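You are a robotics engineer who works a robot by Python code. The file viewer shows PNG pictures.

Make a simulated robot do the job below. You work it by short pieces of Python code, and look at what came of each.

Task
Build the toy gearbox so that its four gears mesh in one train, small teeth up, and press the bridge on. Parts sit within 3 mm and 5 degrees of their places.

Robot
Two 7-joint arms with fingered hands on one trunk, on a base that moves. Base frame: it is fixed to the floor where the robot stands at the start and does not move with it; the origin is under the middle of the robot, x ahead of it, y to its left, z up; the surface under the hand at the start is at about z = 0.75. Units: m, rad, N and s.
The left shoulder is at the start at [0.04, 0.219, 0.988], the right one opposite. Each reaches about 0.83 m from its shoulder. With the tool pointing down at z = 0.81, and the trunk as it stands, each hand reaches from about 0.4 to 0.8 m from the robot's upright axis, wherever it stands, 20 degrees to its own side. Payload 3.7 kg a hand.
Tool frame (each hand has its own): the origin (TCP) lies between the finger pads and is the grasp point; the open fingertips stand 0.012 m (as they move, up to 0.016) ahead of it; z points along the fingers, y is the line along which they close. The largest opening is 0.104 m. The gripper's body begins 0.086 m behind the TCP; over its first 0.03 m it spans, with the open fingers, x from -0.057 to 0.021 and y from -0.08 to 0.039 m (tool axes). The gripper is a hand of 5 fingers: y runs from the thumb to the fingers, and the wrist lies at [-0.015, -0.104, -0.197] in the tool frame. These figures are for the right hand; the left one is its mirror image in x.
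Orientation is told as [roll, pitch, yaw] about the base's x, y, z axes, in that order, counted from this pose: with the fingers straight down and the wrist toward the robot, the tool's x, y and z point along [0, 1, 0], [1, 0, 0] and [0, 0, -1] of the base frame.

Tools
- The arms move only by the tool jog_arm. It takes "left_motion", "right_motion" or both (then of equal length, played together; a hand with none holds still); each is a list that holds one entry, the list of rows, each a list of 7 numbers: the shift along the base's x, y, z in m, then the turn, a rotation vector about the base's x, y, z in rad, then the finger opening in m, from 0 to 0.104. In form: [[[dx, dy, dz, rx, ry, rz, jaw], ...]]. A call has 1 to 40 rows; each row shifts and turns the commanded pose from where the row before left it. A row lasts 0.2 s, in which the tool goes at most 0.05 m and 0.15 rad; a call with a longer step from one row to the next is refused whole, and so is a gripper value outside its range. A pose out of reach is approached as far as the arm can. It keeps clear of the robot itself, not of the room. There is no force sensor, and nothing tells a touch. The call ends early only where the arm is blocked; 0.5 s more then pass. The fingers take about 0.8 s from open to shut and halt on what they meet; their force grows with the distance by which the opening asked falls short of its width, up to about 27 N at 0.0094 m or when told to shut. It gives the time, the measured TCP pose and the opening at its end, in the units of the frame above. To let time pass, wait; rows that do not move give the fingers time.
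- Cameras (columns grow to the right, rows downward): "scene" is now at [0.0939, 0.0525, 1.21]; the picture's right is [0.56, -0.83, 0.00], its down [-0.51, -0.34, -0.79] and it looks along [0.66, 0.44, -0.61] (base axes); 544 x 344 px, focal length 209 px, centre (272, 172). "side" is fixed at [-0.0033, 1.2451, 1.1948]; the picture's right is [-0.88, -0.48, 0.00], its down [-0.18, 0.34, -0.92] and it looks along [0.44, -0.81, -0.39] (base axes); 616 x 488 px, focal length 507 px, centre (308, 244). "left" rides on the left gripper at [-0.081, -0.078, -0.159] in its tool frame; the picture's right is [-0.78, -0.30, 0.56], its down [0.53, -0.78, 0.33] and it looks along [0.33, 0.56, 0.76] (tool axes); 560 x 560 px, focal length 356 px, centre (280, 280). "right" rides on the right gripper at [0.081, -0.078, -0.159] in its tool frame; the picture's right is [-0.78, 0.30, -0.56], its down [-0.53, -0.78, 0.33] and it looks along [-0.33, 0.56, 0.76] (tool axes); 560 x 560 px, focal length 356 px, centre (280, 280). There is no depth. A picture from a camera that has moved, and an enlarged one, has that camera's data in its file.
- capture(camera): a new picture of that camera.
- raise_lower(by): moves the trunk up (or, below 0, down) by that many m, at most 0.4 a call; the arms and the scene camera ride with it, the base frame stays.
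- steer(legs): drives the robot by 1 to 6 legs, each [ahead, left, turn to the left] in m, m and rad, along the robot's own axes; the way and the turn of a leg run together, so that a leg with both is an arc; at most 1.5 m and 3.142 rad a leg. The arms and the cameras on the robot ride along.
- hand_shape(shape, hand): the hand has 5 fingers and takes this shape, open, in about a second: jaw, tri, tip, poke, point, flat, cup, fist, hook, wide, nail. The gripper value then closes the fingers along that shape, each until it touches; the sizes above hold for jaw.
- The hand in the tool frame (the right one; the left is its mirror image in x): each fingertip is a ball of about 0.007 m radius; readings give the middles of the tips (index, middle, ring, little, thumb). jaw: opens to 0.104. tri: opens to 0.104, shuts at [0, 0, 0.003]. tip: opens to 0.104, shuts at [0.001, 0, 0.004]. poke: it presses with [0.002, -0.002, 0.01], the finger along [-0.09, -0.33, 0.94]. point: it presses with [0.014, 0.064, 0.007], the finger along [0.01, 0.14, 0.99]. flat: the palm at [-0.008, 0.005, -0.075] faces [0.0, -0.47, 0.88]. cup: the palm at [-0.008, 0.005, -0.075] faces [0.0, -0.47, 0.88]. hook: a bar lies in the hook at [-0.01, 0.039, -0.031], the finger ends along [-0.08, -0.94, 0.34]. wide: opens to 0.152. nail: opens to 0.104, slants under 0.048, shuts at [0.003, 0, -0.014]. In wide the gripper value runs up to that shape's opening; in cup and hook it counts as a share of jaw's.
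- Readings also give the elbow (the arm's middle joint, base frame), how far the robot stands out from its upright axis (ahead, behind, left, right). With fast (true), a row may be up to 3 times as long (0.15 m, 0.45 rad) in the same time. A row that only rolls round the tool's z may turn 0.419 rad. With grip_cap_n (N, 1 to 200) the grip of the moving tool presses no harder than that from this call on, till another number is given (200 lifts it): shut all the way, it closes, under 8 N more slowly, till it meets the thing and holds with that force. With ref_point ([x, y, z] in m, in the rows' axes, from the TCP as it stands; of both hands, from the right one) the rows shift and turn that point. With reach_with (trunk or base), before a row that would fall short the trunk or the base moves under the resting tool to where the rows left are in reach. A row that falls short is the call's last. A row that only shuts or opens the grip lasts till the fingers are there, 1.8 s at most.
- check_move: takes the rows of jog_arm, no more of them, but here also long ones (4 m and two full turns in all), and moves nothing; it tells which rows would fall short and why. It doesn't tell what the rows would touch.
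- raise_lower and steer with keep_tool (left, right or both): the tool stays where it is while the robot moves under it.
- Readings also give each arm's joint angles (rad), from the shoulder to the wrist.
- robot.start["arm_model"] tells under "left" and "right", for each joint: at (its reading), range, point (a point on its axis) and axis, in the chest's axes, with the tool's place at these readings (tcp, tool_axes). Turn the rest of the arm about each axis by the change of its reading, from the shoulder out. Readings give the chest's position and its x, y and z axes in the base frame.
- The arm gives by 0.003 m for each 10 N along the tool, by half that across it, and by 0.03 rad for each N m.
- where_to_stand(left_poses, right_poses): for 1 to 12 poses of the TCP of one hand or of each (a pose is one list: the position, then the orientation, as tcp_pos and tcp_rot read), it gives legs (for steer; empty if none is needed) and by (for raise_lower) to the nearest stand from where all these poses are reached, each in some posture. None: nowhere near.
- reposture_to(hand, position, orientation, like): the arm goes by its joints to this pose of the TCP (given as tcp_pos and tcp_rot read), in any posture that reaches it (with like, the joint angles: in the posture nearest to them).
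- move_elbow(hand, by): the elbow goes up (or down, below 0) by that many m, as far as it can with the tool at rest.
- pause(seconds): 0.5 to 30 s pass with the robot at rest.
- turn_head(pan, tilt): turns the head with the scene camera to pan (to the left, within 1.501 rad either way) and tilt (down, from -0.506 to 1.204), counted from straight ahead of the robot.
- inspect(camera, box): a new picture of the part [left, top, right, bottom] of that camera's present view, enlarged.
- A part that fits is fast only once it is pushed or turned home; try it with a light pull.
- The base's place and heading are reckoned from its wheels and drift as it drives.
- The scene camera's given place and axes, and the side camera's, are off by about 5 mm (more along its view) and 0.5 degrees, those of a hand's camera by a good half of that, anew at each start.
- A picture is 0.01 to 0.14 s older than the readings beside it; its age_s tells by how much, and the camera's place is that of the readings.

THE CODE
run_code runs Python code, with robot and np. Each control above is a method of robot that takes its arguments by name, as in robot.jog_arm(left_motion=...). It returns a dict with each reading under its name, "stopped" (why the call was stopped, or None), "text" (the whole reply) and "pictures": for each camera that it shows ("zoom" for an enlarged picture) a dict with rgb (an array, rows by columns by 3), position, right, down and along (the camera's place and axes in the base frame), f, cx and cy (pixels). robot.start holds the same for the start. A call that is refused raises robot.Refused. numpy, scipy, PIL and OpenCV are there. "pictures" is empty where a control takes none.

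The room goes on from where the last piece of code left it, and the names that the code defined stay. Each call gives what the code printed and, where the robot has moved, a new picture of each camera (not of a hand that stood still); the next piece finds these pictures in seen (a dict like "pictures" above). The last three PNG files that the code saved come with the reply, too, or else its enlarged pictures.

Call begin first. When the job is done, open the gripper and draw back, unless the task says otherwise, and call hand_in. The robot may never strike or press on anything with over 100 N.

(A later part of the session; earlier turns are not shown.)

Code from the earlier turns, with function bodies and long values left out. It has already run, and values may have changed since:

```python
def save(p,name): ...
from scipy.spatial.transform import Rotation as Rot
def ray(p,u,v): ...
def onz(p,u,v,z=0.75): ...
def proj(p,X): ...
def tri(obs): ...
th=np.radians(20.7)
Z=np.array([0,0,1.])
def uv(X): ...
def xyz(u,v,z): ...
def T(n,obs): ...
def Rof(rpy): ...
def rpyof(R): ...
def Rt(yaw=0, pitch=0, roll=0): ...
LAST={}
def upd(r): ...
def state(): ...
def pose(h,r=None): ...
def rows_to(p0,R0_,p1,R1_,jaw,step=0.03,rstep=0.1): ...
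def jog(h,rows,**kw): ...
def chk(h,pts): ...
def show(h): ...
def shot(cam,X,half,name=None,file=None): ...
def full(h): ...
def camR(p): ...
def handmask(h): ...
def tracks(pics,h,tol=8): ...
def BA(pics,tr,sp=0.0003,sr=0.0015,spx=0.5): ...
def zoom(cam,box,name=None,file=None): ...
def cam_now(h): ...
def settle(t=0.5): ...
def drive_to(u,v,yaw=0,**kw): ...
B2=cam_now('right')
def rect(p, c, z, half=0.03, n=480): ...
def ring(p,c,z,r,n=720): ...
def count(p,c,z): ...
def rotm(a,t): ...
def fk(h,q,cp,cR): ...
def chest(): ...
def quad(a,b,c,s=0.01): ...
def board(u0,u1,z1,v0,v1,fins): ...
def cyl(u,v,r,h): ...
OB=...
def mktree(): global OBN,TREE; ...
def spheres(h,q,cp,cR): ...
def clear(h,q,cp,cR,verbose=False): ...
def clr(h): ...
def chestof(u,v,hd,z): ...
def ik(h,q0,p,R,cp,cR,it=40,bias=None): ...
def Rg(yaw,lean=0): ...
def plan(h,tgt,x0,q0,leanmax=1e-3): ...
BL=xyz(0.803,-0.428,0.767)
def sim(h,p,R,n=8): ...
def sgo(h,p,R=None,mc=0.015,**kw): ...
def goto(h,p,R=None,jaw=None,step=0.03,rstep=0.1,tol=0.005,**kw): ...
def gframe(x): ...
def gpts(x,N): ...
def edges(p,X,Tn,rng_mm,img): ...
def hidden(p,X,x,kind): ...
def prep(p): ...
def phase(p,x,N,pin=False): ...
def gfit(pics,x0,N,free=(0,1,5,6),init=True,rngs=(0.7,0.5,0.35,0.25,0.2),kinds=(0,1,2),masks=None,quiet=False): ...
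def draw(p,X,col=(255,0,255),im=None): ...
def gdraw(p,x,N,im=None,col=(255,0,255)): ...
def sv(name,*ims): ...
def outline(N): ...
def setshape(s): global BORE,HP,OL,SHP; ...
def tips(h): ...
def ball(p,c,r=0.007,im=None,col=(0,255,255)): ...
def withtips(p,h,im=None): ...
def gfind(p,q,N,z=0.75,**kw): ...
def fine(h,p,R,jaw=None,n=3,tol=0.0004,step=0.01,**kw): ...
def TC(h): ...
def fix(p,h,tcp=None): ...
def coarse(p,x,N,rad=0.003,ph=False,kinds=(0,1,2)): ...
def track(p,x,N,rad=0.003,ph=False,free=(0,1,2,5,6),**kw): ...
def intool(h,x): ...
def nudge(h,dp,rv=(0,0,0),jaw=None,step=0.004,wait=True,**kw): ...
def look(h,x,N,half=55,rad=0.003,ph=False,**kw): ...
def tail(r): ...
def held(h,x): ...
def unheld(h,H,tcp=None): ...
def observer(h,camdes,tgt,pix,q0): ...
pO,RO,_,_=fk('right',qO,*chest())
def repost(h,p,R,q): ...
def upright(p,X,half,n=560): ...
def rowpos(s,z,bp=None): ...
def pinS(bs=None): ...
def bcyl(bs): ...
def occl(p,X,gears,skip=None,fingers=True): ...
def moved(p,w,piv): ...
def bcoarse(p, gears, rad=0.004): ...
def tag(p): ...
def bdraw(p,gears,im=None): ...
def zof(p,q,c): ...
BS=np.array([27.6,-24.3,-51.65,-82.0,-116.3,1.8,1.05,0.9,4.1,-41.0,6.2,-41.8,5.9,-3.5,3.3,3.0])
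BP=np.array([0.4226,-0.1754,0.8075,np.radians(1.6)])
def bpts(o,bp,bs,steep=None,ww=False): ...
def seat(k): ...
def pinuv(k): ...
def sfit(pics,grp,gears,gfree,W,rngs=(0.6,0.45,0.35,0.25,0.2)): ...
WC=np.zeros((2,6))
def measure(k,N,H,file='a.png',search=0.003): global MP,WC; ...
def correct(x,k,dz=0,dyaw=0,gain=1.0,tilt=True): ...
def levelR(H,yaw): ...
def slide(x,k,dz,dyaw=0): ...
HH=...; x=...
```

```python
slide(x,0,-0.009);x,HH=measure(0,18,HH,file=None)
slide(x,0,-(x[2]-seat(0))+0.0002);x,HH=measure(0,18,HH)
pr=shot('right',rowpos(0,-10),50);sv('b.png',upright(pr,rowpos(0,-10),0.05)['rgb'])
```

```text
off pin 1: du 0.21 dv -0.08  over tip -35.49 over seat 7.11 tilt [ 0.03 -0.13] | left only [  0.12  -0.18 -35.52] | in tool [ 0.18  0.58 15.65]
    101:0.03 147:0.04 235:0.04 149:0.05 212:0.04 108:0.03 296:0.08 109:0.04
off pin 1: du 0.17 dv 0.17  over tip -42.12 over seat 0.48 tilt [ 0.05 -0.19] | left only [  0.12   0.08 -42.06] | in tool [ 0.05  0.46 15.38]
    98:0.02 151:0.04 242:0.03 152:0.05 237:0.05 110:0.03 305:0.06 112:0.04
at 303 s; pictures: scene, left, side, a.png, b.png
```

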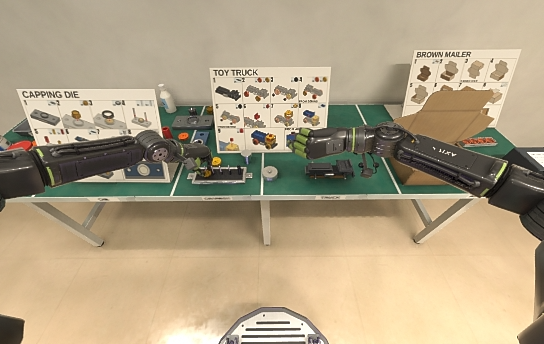

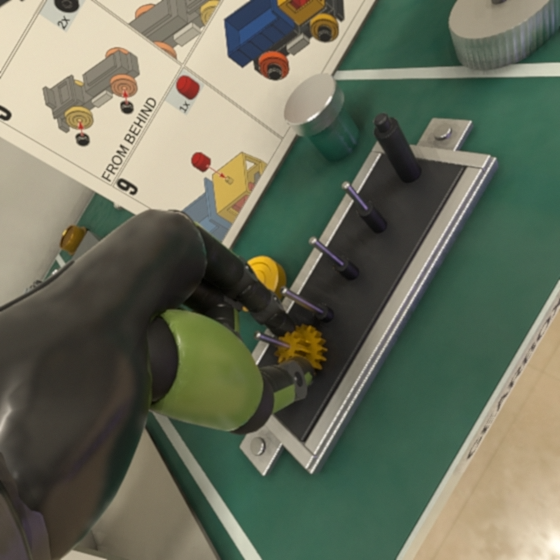

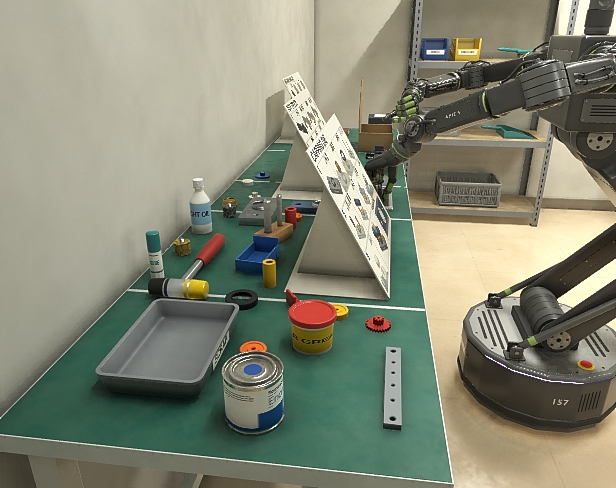

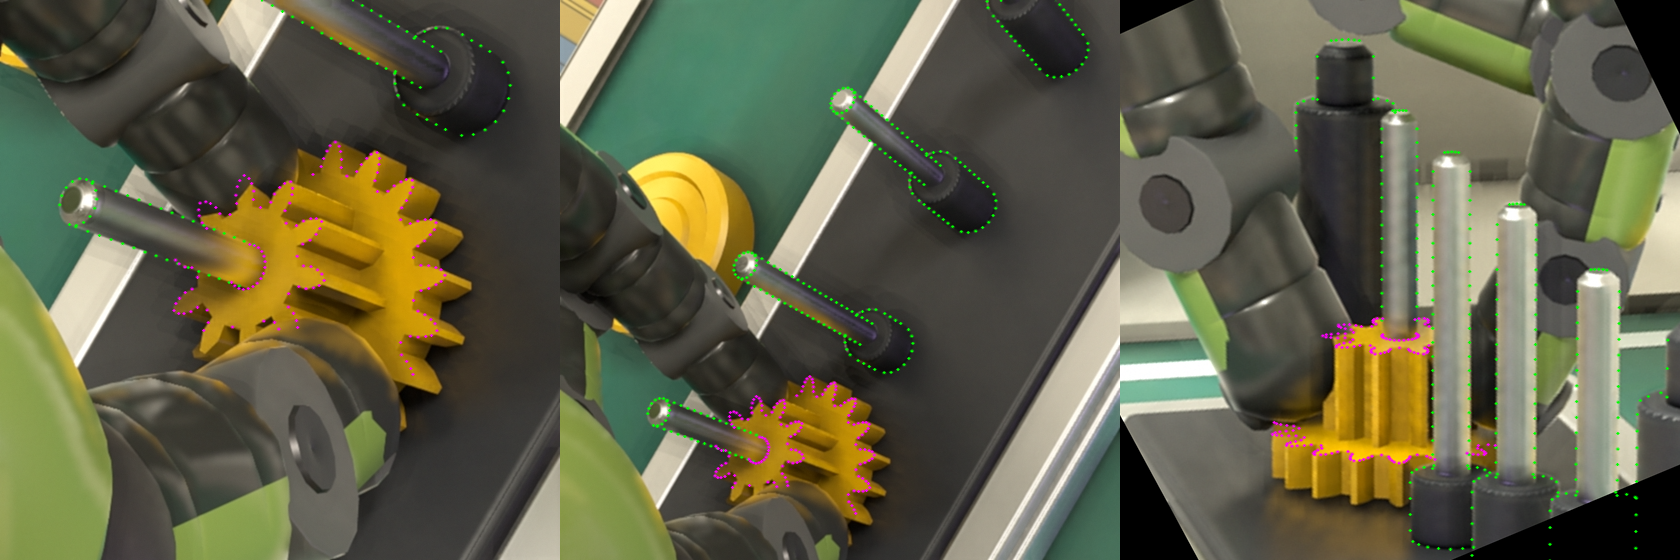

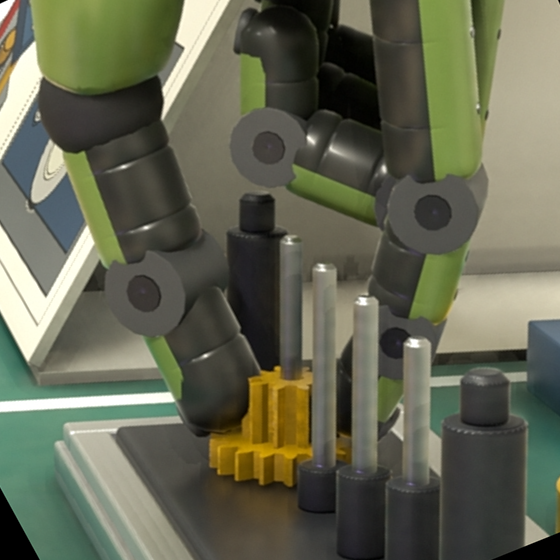

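```python
nudge('left',[0,0,0],jaw=0.024);print(LAST['left_grip_width'],LAST['left_fingertips'])
nudge('left',[0,0,0.06],step=0.006)
x[2]=seat(0);x[3:5]=0
PLACED=[[x.copy(),18]]
def survey(file='a.png',search=0.003,ph=True,at=None,half=70):
    global WC,MP
    piv=rowpos(-40,-15);at=rowpos(pinS()[len(PLACED)-1]*0.6-10,-22) if at is None else at
    l2=tag(shot('left',at,half));r2=tag(shot('right',rowpos(-40,-18),42));gs=[(a,b) for a,b in PLACED]
    W=WC.copy();W[0]=0
    W[0,:3]+=bcoarse(l2,gs,search);W[1,:3]+=bcoarse(moved(r2,W[1],piv),gs,0.002)
    _,W,pm,info=sfit([l2,r2],[0,1],gs,[()]*len(gs),W,rngs=(0.7,0.5))
    if ph: gs=[(coarse(pm[0],x,N,0.00025,True),N) for x,N in gs]
    gs,W,pm,info=sfit([l2,r2],[0,1],gs,[(0,1,2,5,6)]*len(gs),W);WC=W;MP=pm;print(info)
    for k,(a,b) in enumerate(zip(PLACED,gs)):
        a[0]=x=b[0];print('gear',k+1,'off',((x[:2]-pinuv(k)[:2])*1000).round(2),'over seat %.2f'%((x[2]-seat(k))*1000),'phases',(np.degrees(x[5])%(360/a[1])).round(1),(np.degrees(x[6])%36).round(1))
    ims=[]
    for p in(pm[0],upright(pm[1],rowpos(-40,-20),0.04)):
        p['ltcp']=pm[0]['ltcp'];im=bdraw(p,gs)
        for j,(y,n_) in enumerate(gs):
            X,Tn,kind=gpts(y,n_);im=draw(p,X[~hidden(p,X,y,kind)&~occl(p,X,gs,j)],(255,0,255),im)
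        ims.append(im)
    sv(file,*ims)
survey()
```

```text
0.0246 [[-0.0008, 0.019, 0.0041], [0.0089, -0.0043, -0.0474], [0.0246, -0.0066, -0.0557], [0.0359, -0.0079, -0.0623], [-0.0006, -0.0205, 0.0028]]
245:0.04 250:0.04 327:0.07 138:0.05
gear 1 off [0.04 0.03] over seat 0.51 phases 18.1 24.2
at 308 s; pictures: scene, left, side, a.png
```

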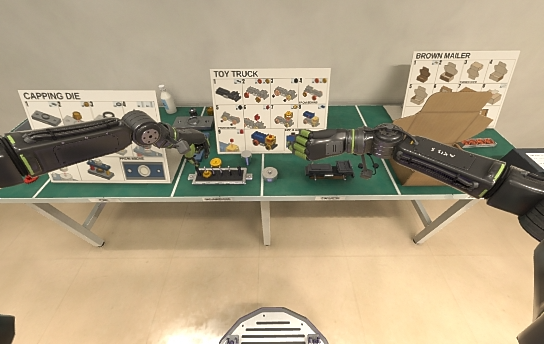

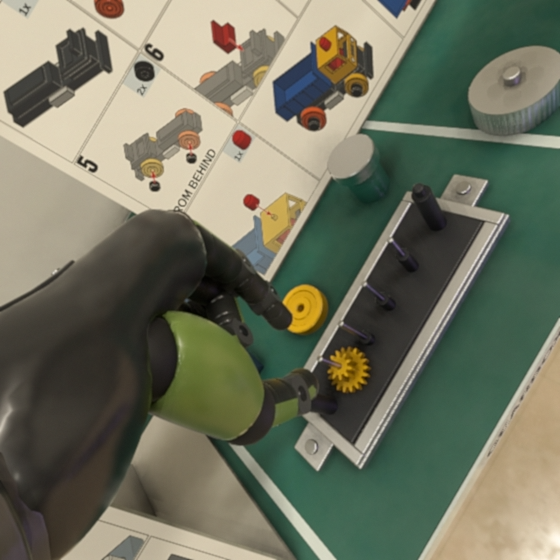

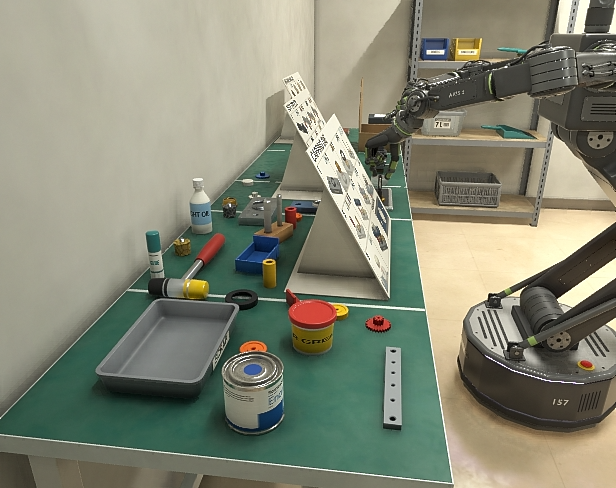

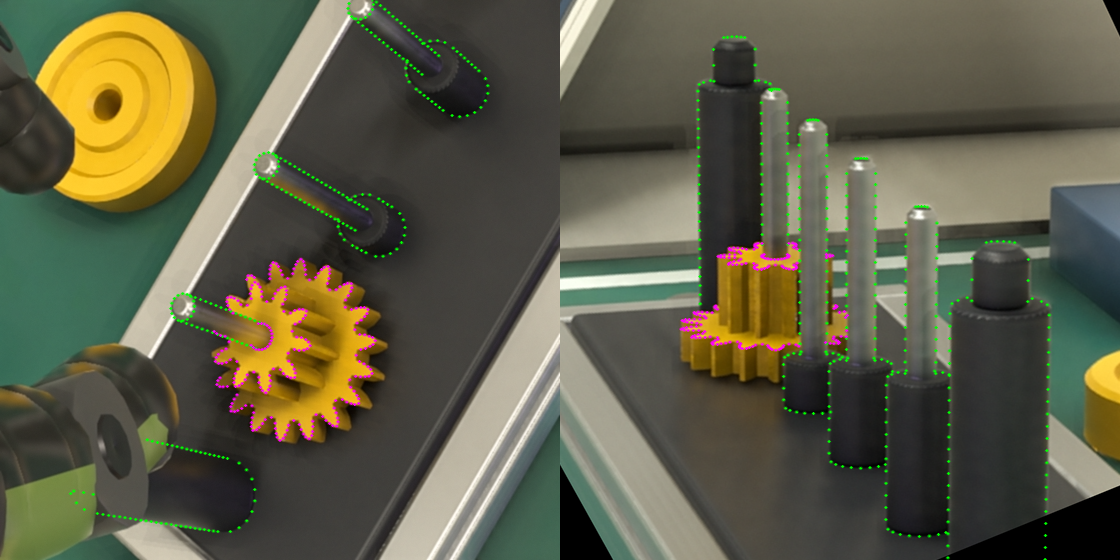

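```python
BS[9]+=0.5;PLACED[0][0][2]=seat(0)
sgo('left',xyz(0.33,-0.18,1.0),Rt(-20),step=0.03)
goto('right',pO+xyz(-0.12,-0.12,0.2),RO)
show('left');show('right')
OB['die']=np.vstack([quad((0.70,-0.155,0.772),(0.765,-0.155,0.772),(0.70,0.0,0.772)),cyl(0.825,-0.125,0.016,0.02),cyl(0.825,-0.065,0.016,0.03),cyl(0.832,-0.338,0.016,0.012)]);mktree()
WALL=0.892
WH=xyz(0.774,-0.202,0.767)
for x0 in([0.2,-0.1,-0.8,1.2,-1.0,0],[0.2,-0.2,-0.3,1.2,-0.7,0],[0.2,-0.3,0,1.2,-0.7,0]):
    xw=plan('left',WH,x0,[1.5,0.8,-1.9,1.3,1.2,-0.4,0.5])
for x0 in([0.2,-0.1,-1.1,1.2,-1.4,0],[0.25,0,-1.3,1.2,-1.4,0]):
    xb=plan('left',BL,x0,[1.3,0.9,-1.7,1.3,0.9,-0.4,0.6])
```

```text
left uvz [ 0.3297 -0.1812  1.002 ] rpy [  0.3   0.1 -20.1] w 0.0246 q [1.974, 1.082, -1.784, 1.977, 1.457, -1.075, 0.581] elbow [0.0281 0.0764 1.1766]
right uvz [ 0.2829 -0.5968  1.1366] rpy [-74.3  -0.7 129.1] w 0.0295 q [1.609, 1.428, -1.307, 2.019, -0.417, 0.852, 0.754] elbow [-0.0356 -0.9466  1.1233]
left cost 1.22 base [ 0.218 -0.137] hd -39 z 1.225 yaw -101 lean 0 q [ 1.25  0.96 -2.    1.31  2.46 -0.5  -1.41] elbow [0.69 0.08 1.16] clear 0.011 fing-die; wall 0.028 wrist
left cost 1.24 base [ 0.225 -0.131] hd -35 z 1.221 yaw -100 lean 0 q [ 1.26  0.86 -1.97  1.29  2.37 -0.51 -1.32] elbow [0.68 0.09 1.15] clear 0.010 fing-die; wall 0.027 wrist
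left cost 1.21 base [ 0.211 -0.144] hd -34 z 1.217 yaw -101 lean 0 q [ 1.31  0.82 -2.04  1.21  2.52 -0.57 -1.46] elbow [0.67 0.08 1.15] clear 0.011 fing-die; wall 0.028 wrist
left cost 0.78 base [ 0.24  -0.118] hd -72 z 1.230 yaw -77 lean 0 q [ 1.35  1.15 -2.24  1.43  0.48 -0.14  1.28] elbow [ 0.77 -0.13  1.19] clear 0.024 cam-truck; wall 0.027 hand
left cost 0.75 base [ 0.23  -0.099] hd -82 z 1.230 yaw -79 lean 0 q [ 1.3   1.35 -2.23  1.44  0.14 -0.08  1.61] elbow [ 0.76 -0.15  1.2 ] clear 0.026 cam-truck; wall 0.028 hand
at 313 s; pictures: scene, right, left, side
```

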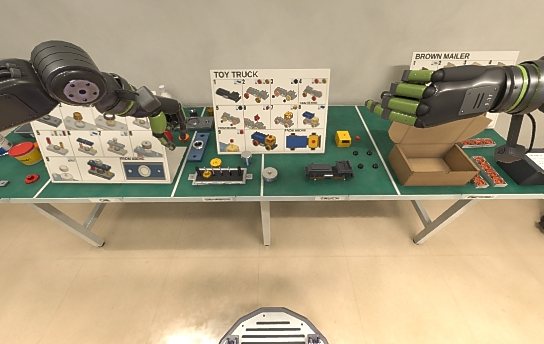

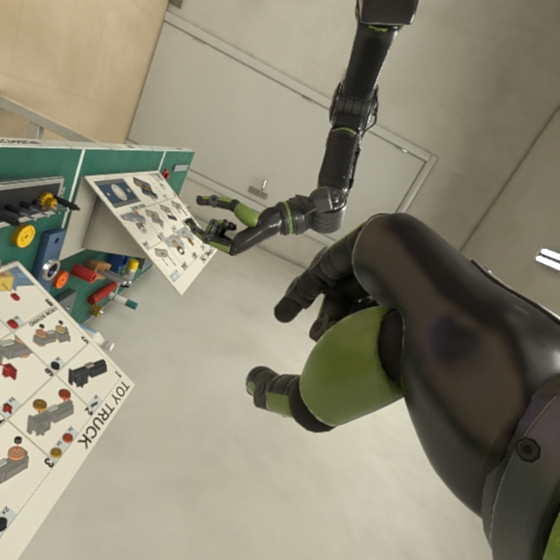

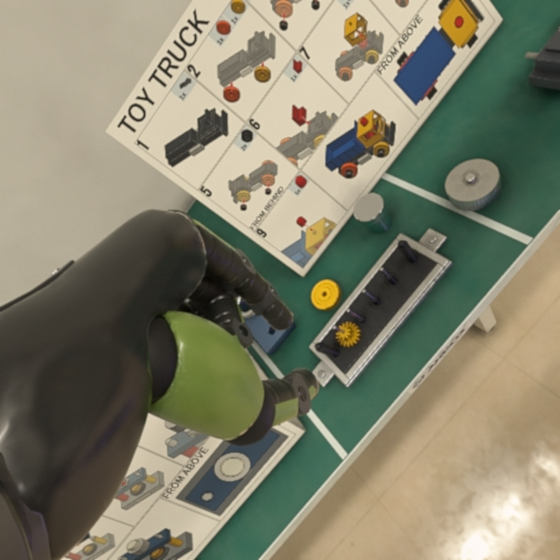

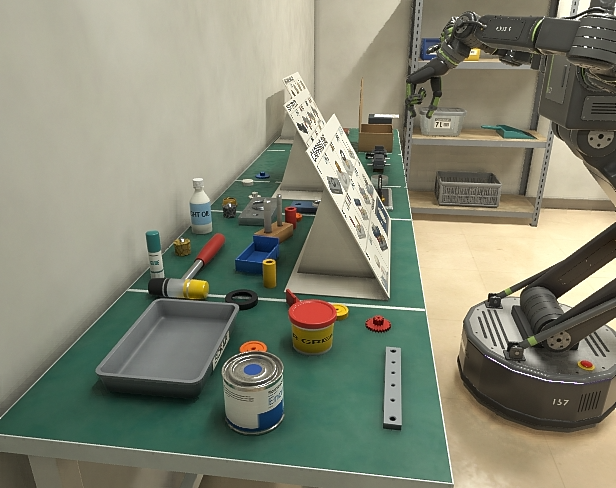

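```python
for q in((78,397),(100,459)): print(uv(onz(B2,*q,0.768)))
print(uv(onz(B2,33,361,0.76)))
upd(robot.raise_lower(by=float(LAST['trunk travel left (down, up)'][1]-0.01)))
goto('left',pose('left')[0]+[0,0,0.03]);jog('left',[[0,0,0,0,0,0,0.030]])
drive_to(-0.05,-0.13,-50);drive_to(0.20,-0.13,-50)
show('left');show('right');clr('left');clr('right');print(LAST['chest position'])
def walk(h,p,R=None,mc=0.015,seg=0.04,rseg=0.2,step=0.02,verbose=True):
    p0,R0_=pose(h);R=R0_ if R is None else R;rv=Rot.from_matrix(R@R0_.T).as_rotvec()
    n=int(max(1,np.ceil(np.linalg.norm(p-p0)/seg),np.ceil(np.linalg.norm(rv)/rseg)))
    m,e,q=sim(h,p,R,n=max(8,n))
    if m<mc or e>0.003: raise RuntimeError('plan: clearance %.3f err %.4f'%(m,e))
    for t in np.linspace(0,1,n+1)[1:]:
        pt,Rt_=p0+(p-p0)*t,Rot.from_rotvec(rv*t).as_matrix()@R0_
        m,e,q=sim(h,pt,Rt_,n=3)
        if m<mc or e>0.003: raise RuntimeError('step: clearance %.3f err %.4f'%(m,e))
        goto(h,pt,Rt_,step=step)
        if verbose: print(uv(pose(h)[0]).round(3),np.round(LAST[h+'_joint angles'],2),uv(np.array(LAST[h+'_elbow'])).round(2),end=' ');clr(h)
walk('left',xyz(0.765,-0.19,1.10),Rt(-90),seg=0.08,rseg=0.3,step=0.03);settle()
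print(sim('left',WH,Rt(-90.8),n=12))
```

```text
[ 0.7623 -0.1469  0.768 ]
[ 0.6843 -0.1466  0.768 ]
[ 0.8227 -0.1174  0.76  ]
base [-0.0502 -0.1338  0.    ] -50.03543911069815 None []
base [ 0.2027 -0.1242  0.    ] -50.03543911069815 None []
left uvz [ 0.6929 -0.3521  1.1392] rpy [  0.2   0.1 -71.5] w 0.0296 q [2.044, 1.066, -1.775, 1.948, 1.531, -1.124, 0.553] elbow [0.7002 0.0447 1.2984]
right uvz [ 0.3391 -0.574   1.2453] rpy [-74.4  -0.7  77.8] w 0.0295 q [1.635, 1.429, -1.333, 2.021, -0.414, 0.85, 0.752] elbow [-0.1343 -0.545   1.2342]
clear 0.110 fing-truck; wall 0.125 upper
clear 0.404 fing-truck; wall 0.541 fing
[0.2369, -0.0446, 1.2246]
[ 0.715 -0.298  1.126] [ 2.01  1.26 -1.75  1.98  1.62 -1.11  0.26] [0.69 0.1  1.27] clear 0.098 fing-truck; wall 0.116 wrist
[ 0.742 -0.245  1.112] [ 1.97  1.43 -1.72  1.94  1.76 -1.14 -0.07] [0.67 0.14 1.25] clear 0.094 fing-truck; wall 0.076 wrist
[ 0.764 -0.186  1.1  ] [ 1.94  1.56 -1.7   1.87  1.89 -1.2  -0.4 ] [0.66 0.18 1.23] clear 0.098 fing-truck; wall 0.043 wrist
(np.float64(0.006435603170698948), np.float64(0.00010512980016044093), array([ 1.1536,  1.2256, -1.9386,  1.4697,  2.3768, -0.3076, -1.2044]))
at 327 s; pictures: scene, right, left, side
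```

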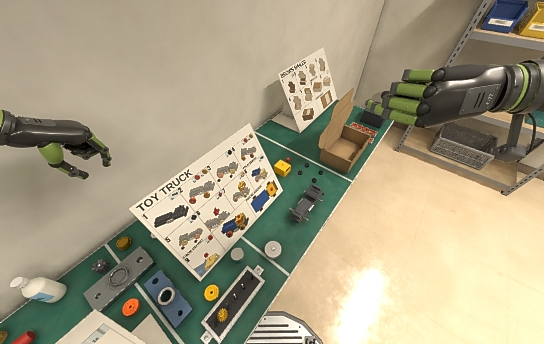

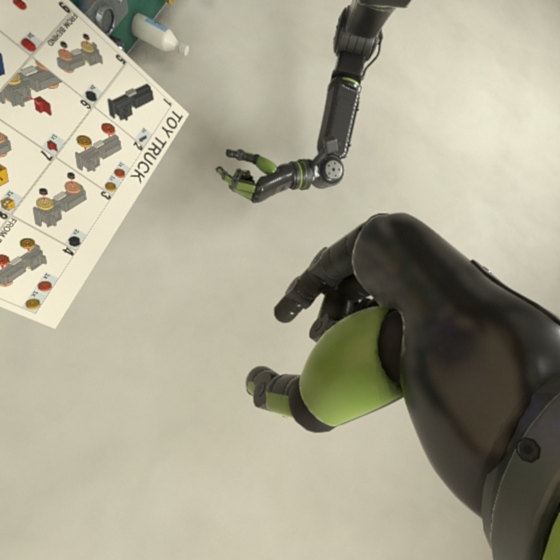

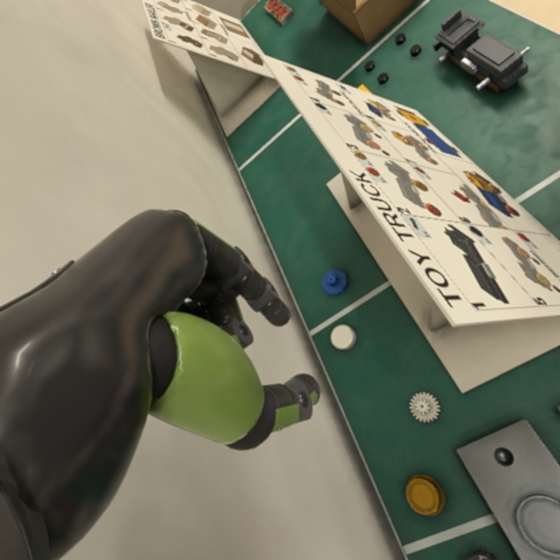

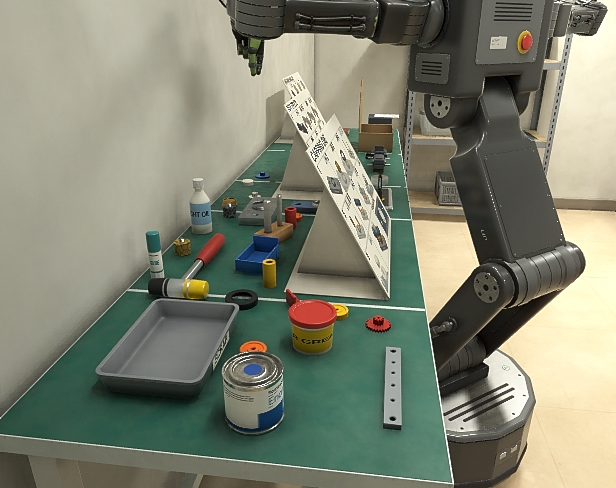

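```python
L=cam_now('left')
pw=shot('left',onz(L,424,407,0.76),35);pb=shot('left',onz(L,335,282,0.76),35)
xw=track(pw,[*uv(onz(L,424,407,0.757))[:2],0.75,0,0,0,0],22,0.005,True)
xb=track(pb,[*uv(onz(L,335,282,0.757))[:2],0.75,0,0,0,0],30,0.005,True)
for n,q,z_ in(('plate corner',(463,391),0.753),('edge1',(312,334),0.75),('edge2',(408,555),0.75),('edge3',(240,170),0.75),('TL',(452,325),1.022),('TR',(268,58),1.022),('die',(457,449),0.768)): print(n,uv(onz(L,*q,z_)))
sv('a.png',gdraw(pw,xw,22),gdraw(pb,xb,30))
```

```text
gear N=22 uvz [ 0.7819 -0.1834  0.7531] tilt [0. 0.] ph 12.00 0.57  med 0.032 mm inl 319/344
gear N=30 uvz [ 0.8153 -0.4096  0.7529] tilt [0. 0.] ph 3.76 21.89  med 0.039 mm inl 361/424
plate corner [ 0.7317 -0.1824  0.753 ]
edge1 [ 0.8896 -0.3531  0.75  ]
edge2 [ 0.8816 -0.0495  0.75  ]
edge3 [ 0.9036 -0.8134  0.75  ]
TL [ 0.693  -0.1807  1.022 ]
TR [ 0.6986 -0.5687  1.022 ]
die [ 0.7697 -0.1282  0.768 ]
at 327 s; pictures: a.png
```

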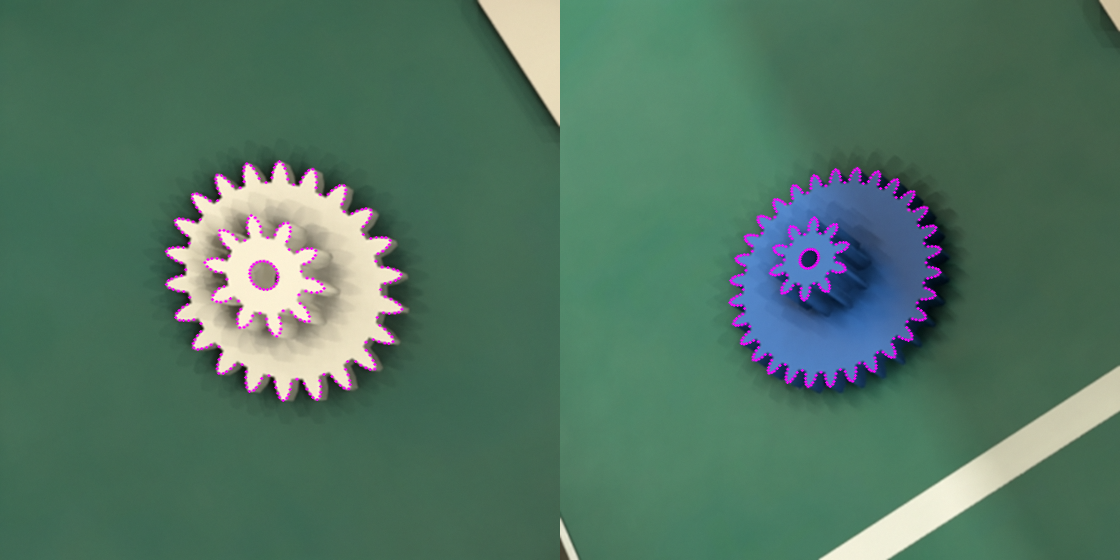

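```python
DR=[np.zeros(2),np.zeros(2),0.]
def setdrift(cur,ref,ang): DR[:]=[np.array(cur[:2]),np.array(ref[:2]),np.radians(ang)]
_sph=spheres
def spheres(h,q,cp,cR):
    C,r,n,p,R=_sph(h,q,cp,cR);a=-DR[2];M=np.array([[np.cos(a),-np.sin(a)],[np.sin(a),np.cos(a)]])
    C[:,:2]=(C[:,:2]-DR[0])@M.T+DR[1];return C,r,n,p,R
setdrift(xw,(0.7742,-0.2025),1.3)
OB['die']=np.vstack([quad((0.684,-0.147,0.770),(0.763,-0.147,0.770),(0.684,0.0,0.770)),cyl(0.823,-0.117,0.016,0.02),cyl(0.825,-0.065,0.016,0.03),cyl(0.832,-0.338,0.016,0.012)]);mktree()
Rw=Rt(-89.4)
print(sim('left',xyz(xw[0],xw[1],0.767),Rw,n=12))
walk('left',xyz(xw[0],xw[1],0.81),Rw,seg=0.05);settle()
p,xw=look('left',xw,22,rad=0.004)
sv('a.png',gdraw(p,xw,22,withtips(p,'left')),zoom('side',[215,130,305,215])['rgb'])
```

```text
(np.float64(0.01508292919370967), np.float64(0.00011770679427073802), array([ 1.1487,  1.2604, -1.9482,  1.4615,  2.468 , -0.3134, -1.2953]))
[ 0.769 -0.187  1.053] [ 1.84  1.58 -1.75  1.88  1.86 -1.07 -0.45] [0.65 0.18 1.22] clear 0.064 fing-truck; wall 0.045 wrist
[ 0.768 -0.188  1.002] [ 1.74  1.59 -1.82  1.89  1.84 -0.9  -0.5 ] [0.65 0.18 1.22] clear 0.050 hand-truck; wall 0.046 wrist
[ 0.774 -0.185  0.956] [ 1.64  1.56 -1.88  1.84  1.86 -0.77 -0.6 ] [0.66 0.17 1.22] clear 0.050 hand-truck; wall 0.041 wrist
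[ 0.778 -0.184  0.905] [ 1.54  1.51 -1.93  1.78  1.88 -0.62 -0.66] [0.67 0.16 1.22] clear 0.052 hand-truck; wall 0.041 wrist
[ 0.777 -0.186  0.858] [ 1.41  1.44 -1.96  1.7   1.99 -0.48 -0.79] [0.68 0.15 1.21] clear 0.052 cam-truck; wall 0.042 wrist
[ 0.781 -0.183  0.81 ] [ 1.25  1.36 -1.93  1.59  2.17 -0.38 -1.  ] [0.68 0.12 1.19] clear 0.042 fing-die; wall 0.042 wrist
gear N=22 uvz [ 0.7824 -0.1846  0.7513] tilt [0. 0.] ph 11.86 0.39  med 0.028 mm inl 306/332
   in tool [ 0.9328  1.5296 58.6074]
at 333 s; pictures: scene, left, side, a.png
```

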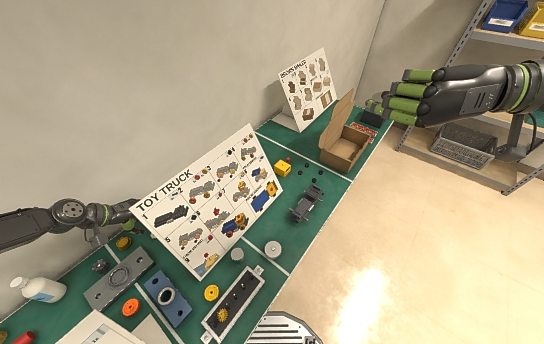

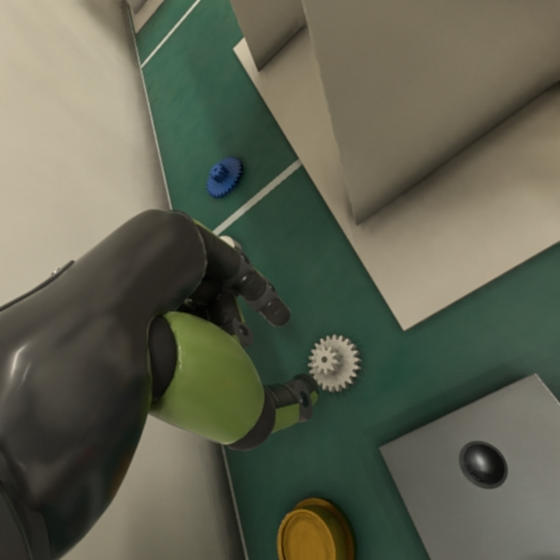

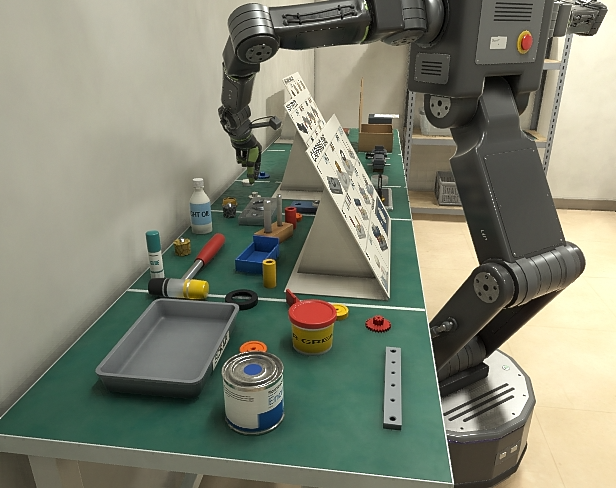

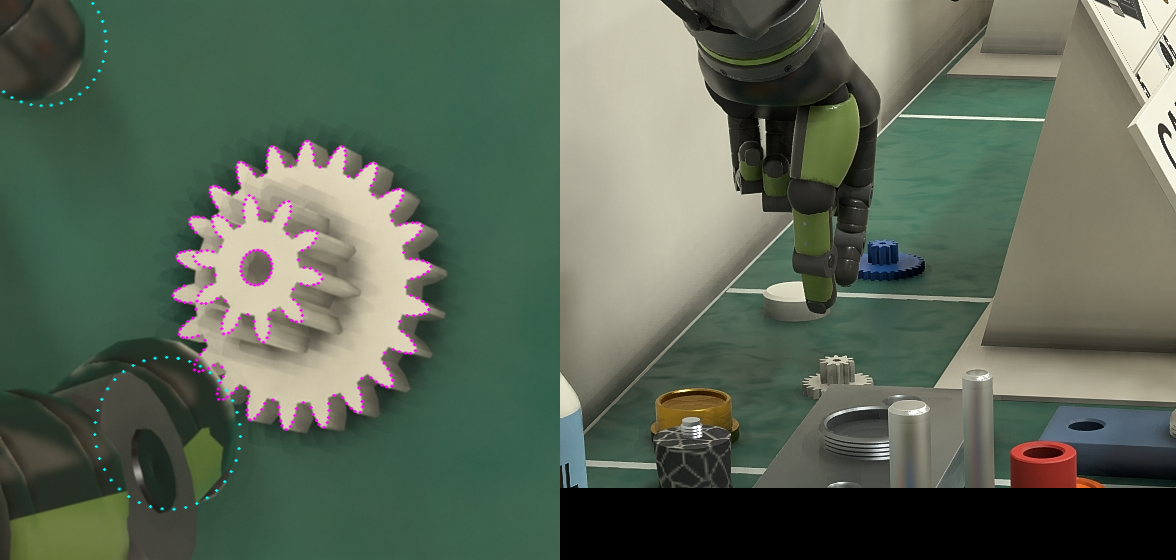

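```python
GT=np.array([0.0002,0.0002,0.0166])
def approach(x,N):
    for up in(0.012,0.002,0.0):
        nudge('left',pose('left')[1]@(intool('left',x)-GT-[0,0,up]),step=0.008 if up>0.01 else 0.004)
        p,x=look('left',x,N,masks=[lambda p,X:~occl(p,X,[])])
    if np.abs(intool('left',x)-GT).max()>0.0007:
        nudge('left',pose('left')[1]@(intool('left',x)-GT));p,x=look('left',x,N)
    return p,x
p,xw=approach(xw,22);clr('left');show('left')
sv('a.png',gdraw(p,xw,22,withtips(p,'left')),zoom('side',[230,175,275,210])['rgb'])
```

```text
gear N=22 uvz [ 0.7819 -0.184   0.7517] tilt [0. 0.] ph 11.87 0.36  med 0.027 mm inl 212/221
   in tool [-0.0691  0.7086 29.3136]
gear N=22 uvz [ 0.7821 -0.1851  0.7516] tilt [0. 0.] ph 11.85 0.35  med 0.032 mm inl 182/198
   in tool [ 0.3487  1.1676 18.4891]
gear N=22 uvz [ 0.7825 -0.1842  0.7507] tilt [0. 0.] ph 11.86 0.30  med 0.029 mm inl 177/189
   in tool [ 0.3197  0.0017 16.3201]
clear 0.017 fing-die; wall 0.046 wrist
left uvz [ 0.7822 -0.1842  0.767 ] rpy [ -0.1   0.  -89.6] w 0.0296 q [1.115, 1.267, -1.894, 1.473, 2.386, -0.323, -1.227] elbow [0.6896 0.1027 1.1704]
at 338 s; pictures: scene, left, side, a.png
```

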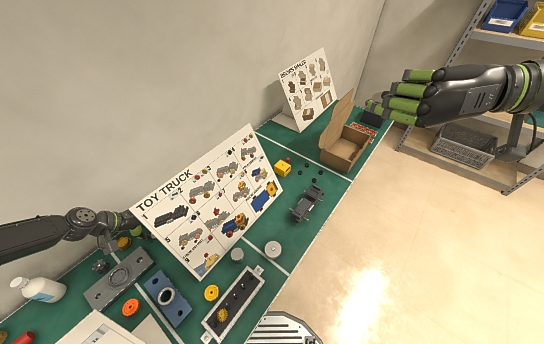

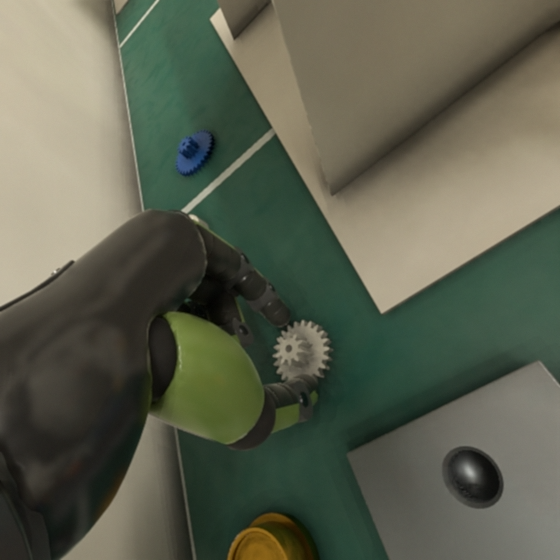

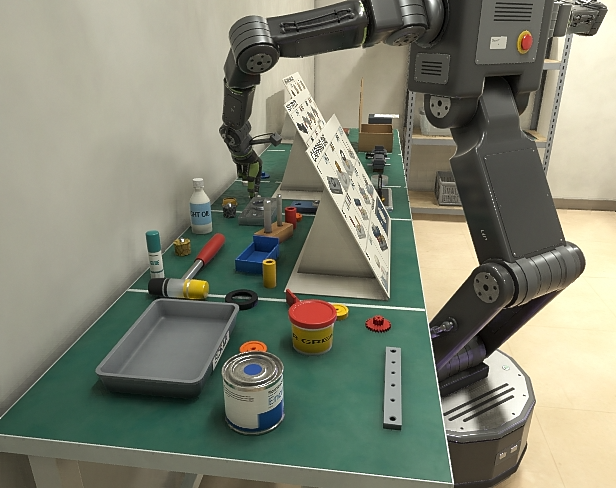

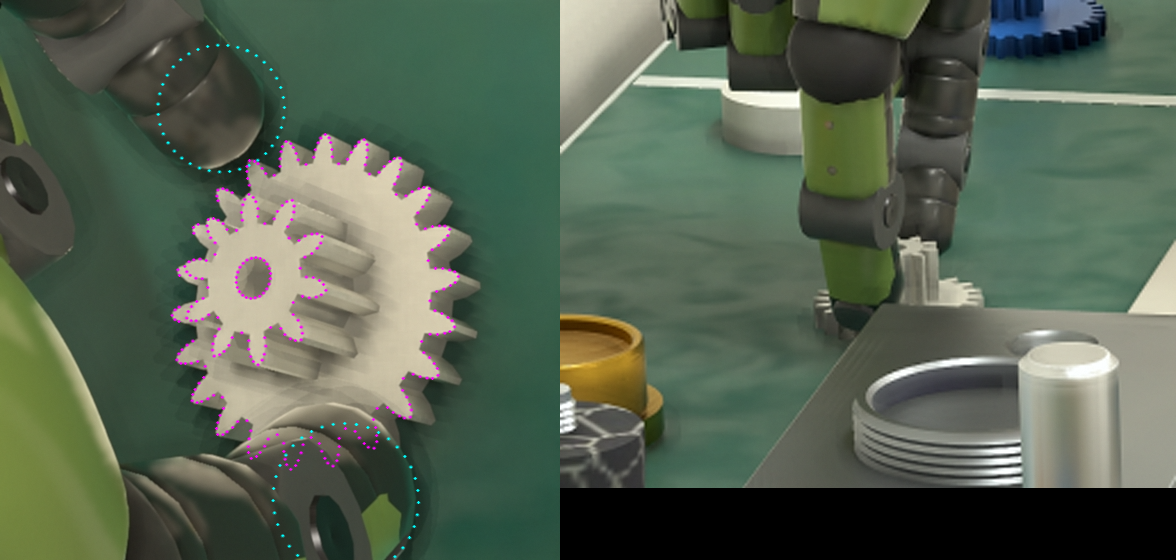

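```python
FM=[lambda p,X:~occl(p,X,[])]
def grab(x,N):
    nudge('left',[0,0,0],jaw=0.022,grip_cap_n=10)
    nudge('left',[0,0,0],jaw=0.0);print(LAST['left_grip_width'])
    nudge('left',[0,0,0.012],step=0.003)
    x=x.copy();x[2]+=0.012
    p,x=look('left',x,N,free=range(7),ph=True,masks=FM);print(LAST['left_grip_width'])
    sv('a.png',gdraw(p,x,N));return held('left',x)
HH=grab(xw,22)
```

```text
0.0172
gear N=22 uvz [ 0.7836 -0.1841  0.763 ] tilt [ 1.1 -0. ] ph 12.17 0.68  med 0.032 mm inl 166/180
   in tool [ 0.1675  0.6797 16.1925]
0.0164
at 342 s; pictures: scene, left, side, a.png
```

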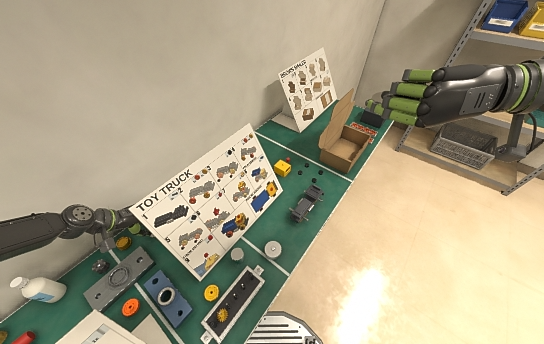

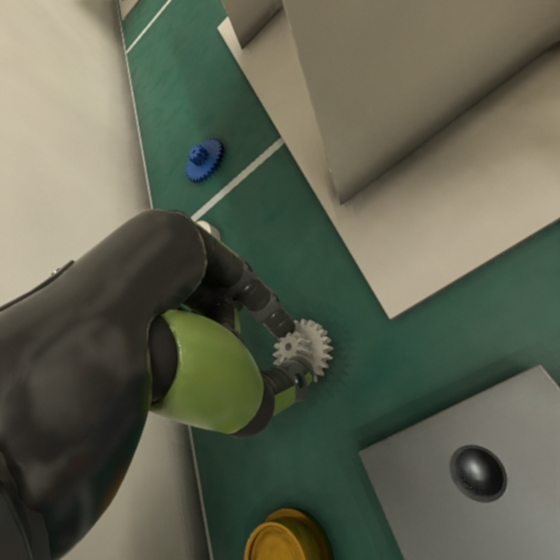

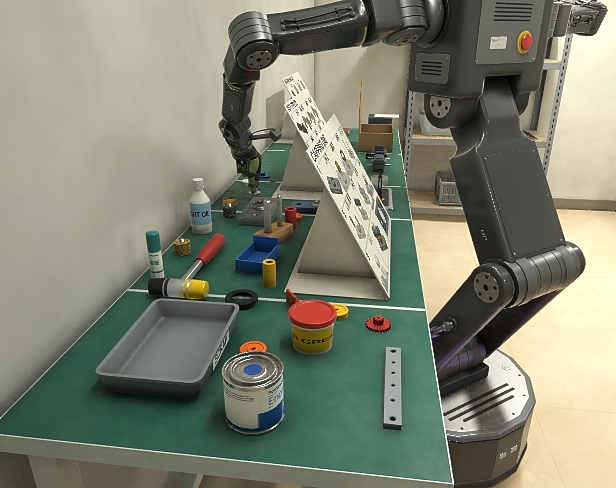

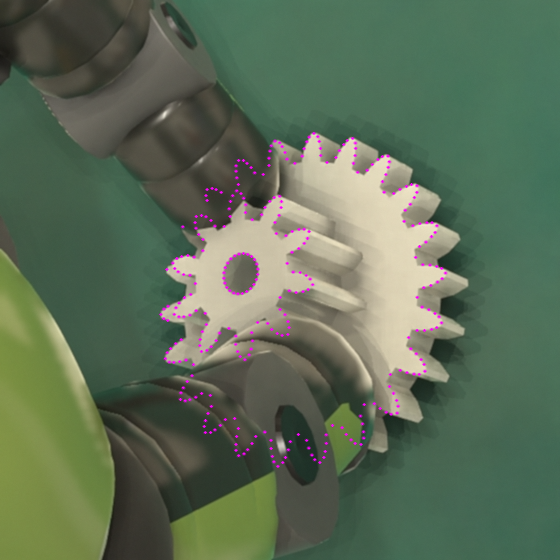

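```python
walk('left',xyz(0.775,-0.18,1.12),Rw,seg=0.06,verbose=False)
walk('left',xyz(0.69,-0.33,1.14),Rt(-72),seg=0.1,rseg=0.3,verbose=False,step=0.03)
def to_assembly():
    drive_to(-0.15,-0.25,np.degrees(LAST['robot x, y, heading'][2]-th)) if False else None
    drive_to(-0.15,-0.41,0)
    upd(robot.raise_lower(by=float(1.115-LAST['chest position'][2])))
    show('left');show('right')
drive_to(-0.10,-0.20,0)
to_assembly()
R=levelR(HH,-30);walk('left',xyz(0.39,-0.16,0.87),R,seg=0.1,verbose=False,step=0.03)
sgo('right',pO,RO);settle();show('left');show('right')
L=cam_now('left');Rr=cam_now('right')
sv('a.png',bdraw(L,[]),bdraw(shot('right',rowpos(-40,-18),60),[]))
```

```text
base [-0.1004 -0.2003  0.    ] 1.186987773997447 None []
base [-0.1544 -0.4129  0.    ] 1.0723962149712825 None []
left uvz [ 0.3121 -0.1666  1.0269] rpy [ -0.2  -0.1 -21.3] w 0.0161 q [1.805, 1.143, -1.48, 2.0, 1.482, -1.232, 0.518] elbow [0.0193 0.0914 1.1545]
right uvz [ 0.2799 -0.5939  1.1343] rpy [-74.4  -0.5 128.9] w 0.0295 q [1.597, 1.429, -1.306, 2.019, -0.415, 0.85, 0.74] elbow [-0.0397 -0.9419  1.1245]
left uvz [ 0.3888 -0.1594  0.8682] rpy [  0.2  -1.1 -29.9] w 0.0158 q [1.457, 1.018, -1.592, 1.696, 1.368, -0.805, 0.201] elbow [0.0594 0.0692 1.099 ]
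right uvz [ 0.4085 -0.4763  0.9357] rpy [-74.3  -0.6 128.8] w 0.0295 q [1.204, 0.869, -1.415, 1.593, -0.435, 0.604, 0.271] elbow [ 0.1031 -0.857   1.0445]
at 366 s; pictures: scene, right, left, side, a.png
```

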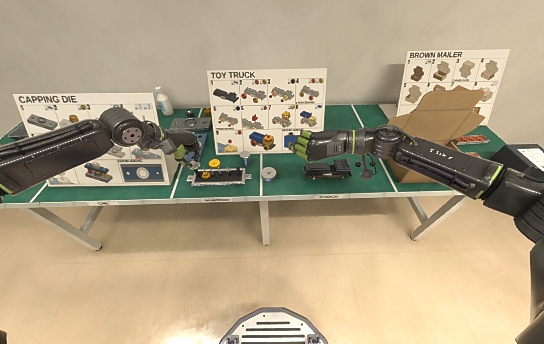

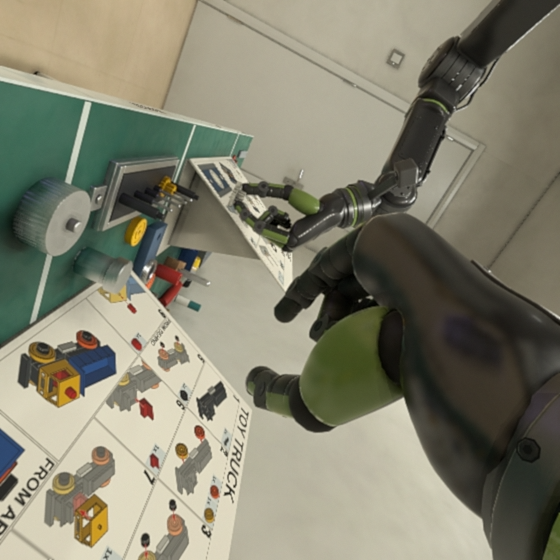

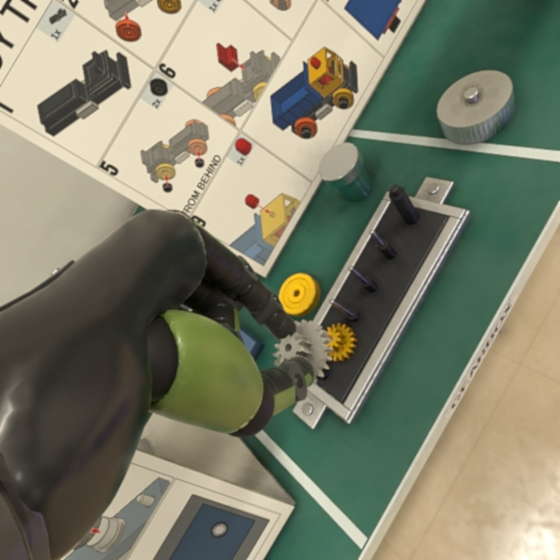

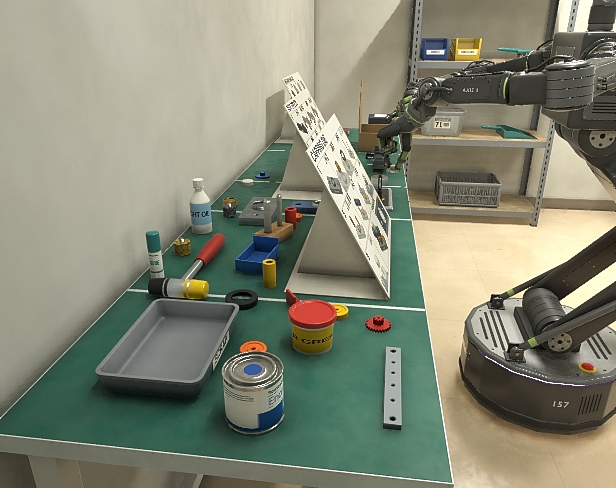

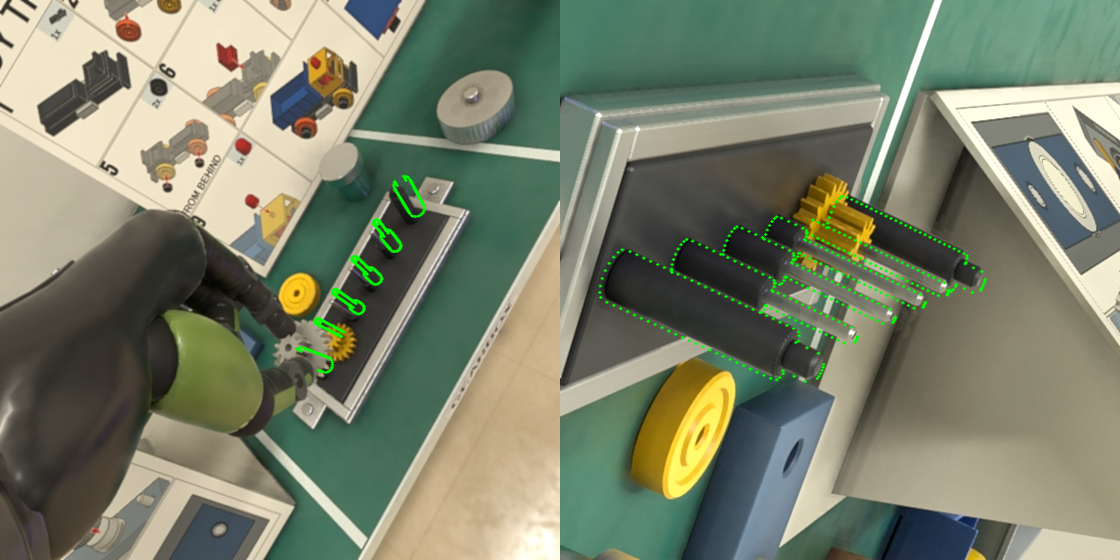

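```python
def shiftbase(d,dyaw=0):
    BP[:3]+=uv(d);BP[3]+=dyaw
    for k,a in enumerate(PLACED): a[0][:2]=pinuv(k)[:2];a[0][2]=seat(k);a[0][5:7]+=dyaw
def register(extra=[],rad=0.018,half=95):
    global WC
    gs=lambda:[(a,b) for a,b in PLACED]+extra
    l=tag(shot('left',rowpos(-55,-22),half));s=bcoarse(l,gs(),rad);d=rowpos(-55,-22)-l['position'];s=s-d*s[2]/d[2];shiftbase(-s);print('shift',uv(-s)*1000)
    r=tag(shot('right',rowpos(-40,-18),42))
    for it in range(2):
        W=np.zeros((2,6));W[0,:3]=bcoarse(l,gs(),0.002);W[1,:3]=bcoarse(r,gs(),0.005)
        _,W,pm,info=sfit([l,r],[0,1],gs(),[()]*len(gs()),W,rngs=(1.0,0.7,0.5,0.35,0.25));print(W*1000,info)
        if it==0:
            piv=rowpos(-40,-15);dy=-W[:,5].mean();shiftbase(-W[0,:3]+np.cross(dy*Z,rowpos(0,0)-piv),dy)
    WC=W;print('BP',BP[:3],np.degrees(BP[3]));setdrift(BP,(0.416,-0.186),np.degrees(BP[3]))
    sv('a.png',bdraw(pm[0],gs()),bdraw(pm[1],gs()))
register([(unheld('left',HH),22)])
```

```text
shift [-0.6779  7.6411 -0.    ]
[[-1.0116 -0.1846  2.1394 14.9978 -1.7912 -4.5119]
 [-1.3718 -2.3422  2.7578  1.646  -1.4952 -8.293 ]] 326:0.13 165:0.09 166:0.15 344:0.07 137:0.05
[[ 0.3128  0.3185 -0.506   5.7909  2.0202 -2.0663]
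 [-0.3418 -2.1652  0.6204  1.651  -1.4919 -1.8927]] 325:0.12 164:0.07 162:0.09 344:0.07 137:0.05
BP [ 0.422  -0.1684  0.8063] 1.966832615958344
at 366 s; pictures: a.png
```

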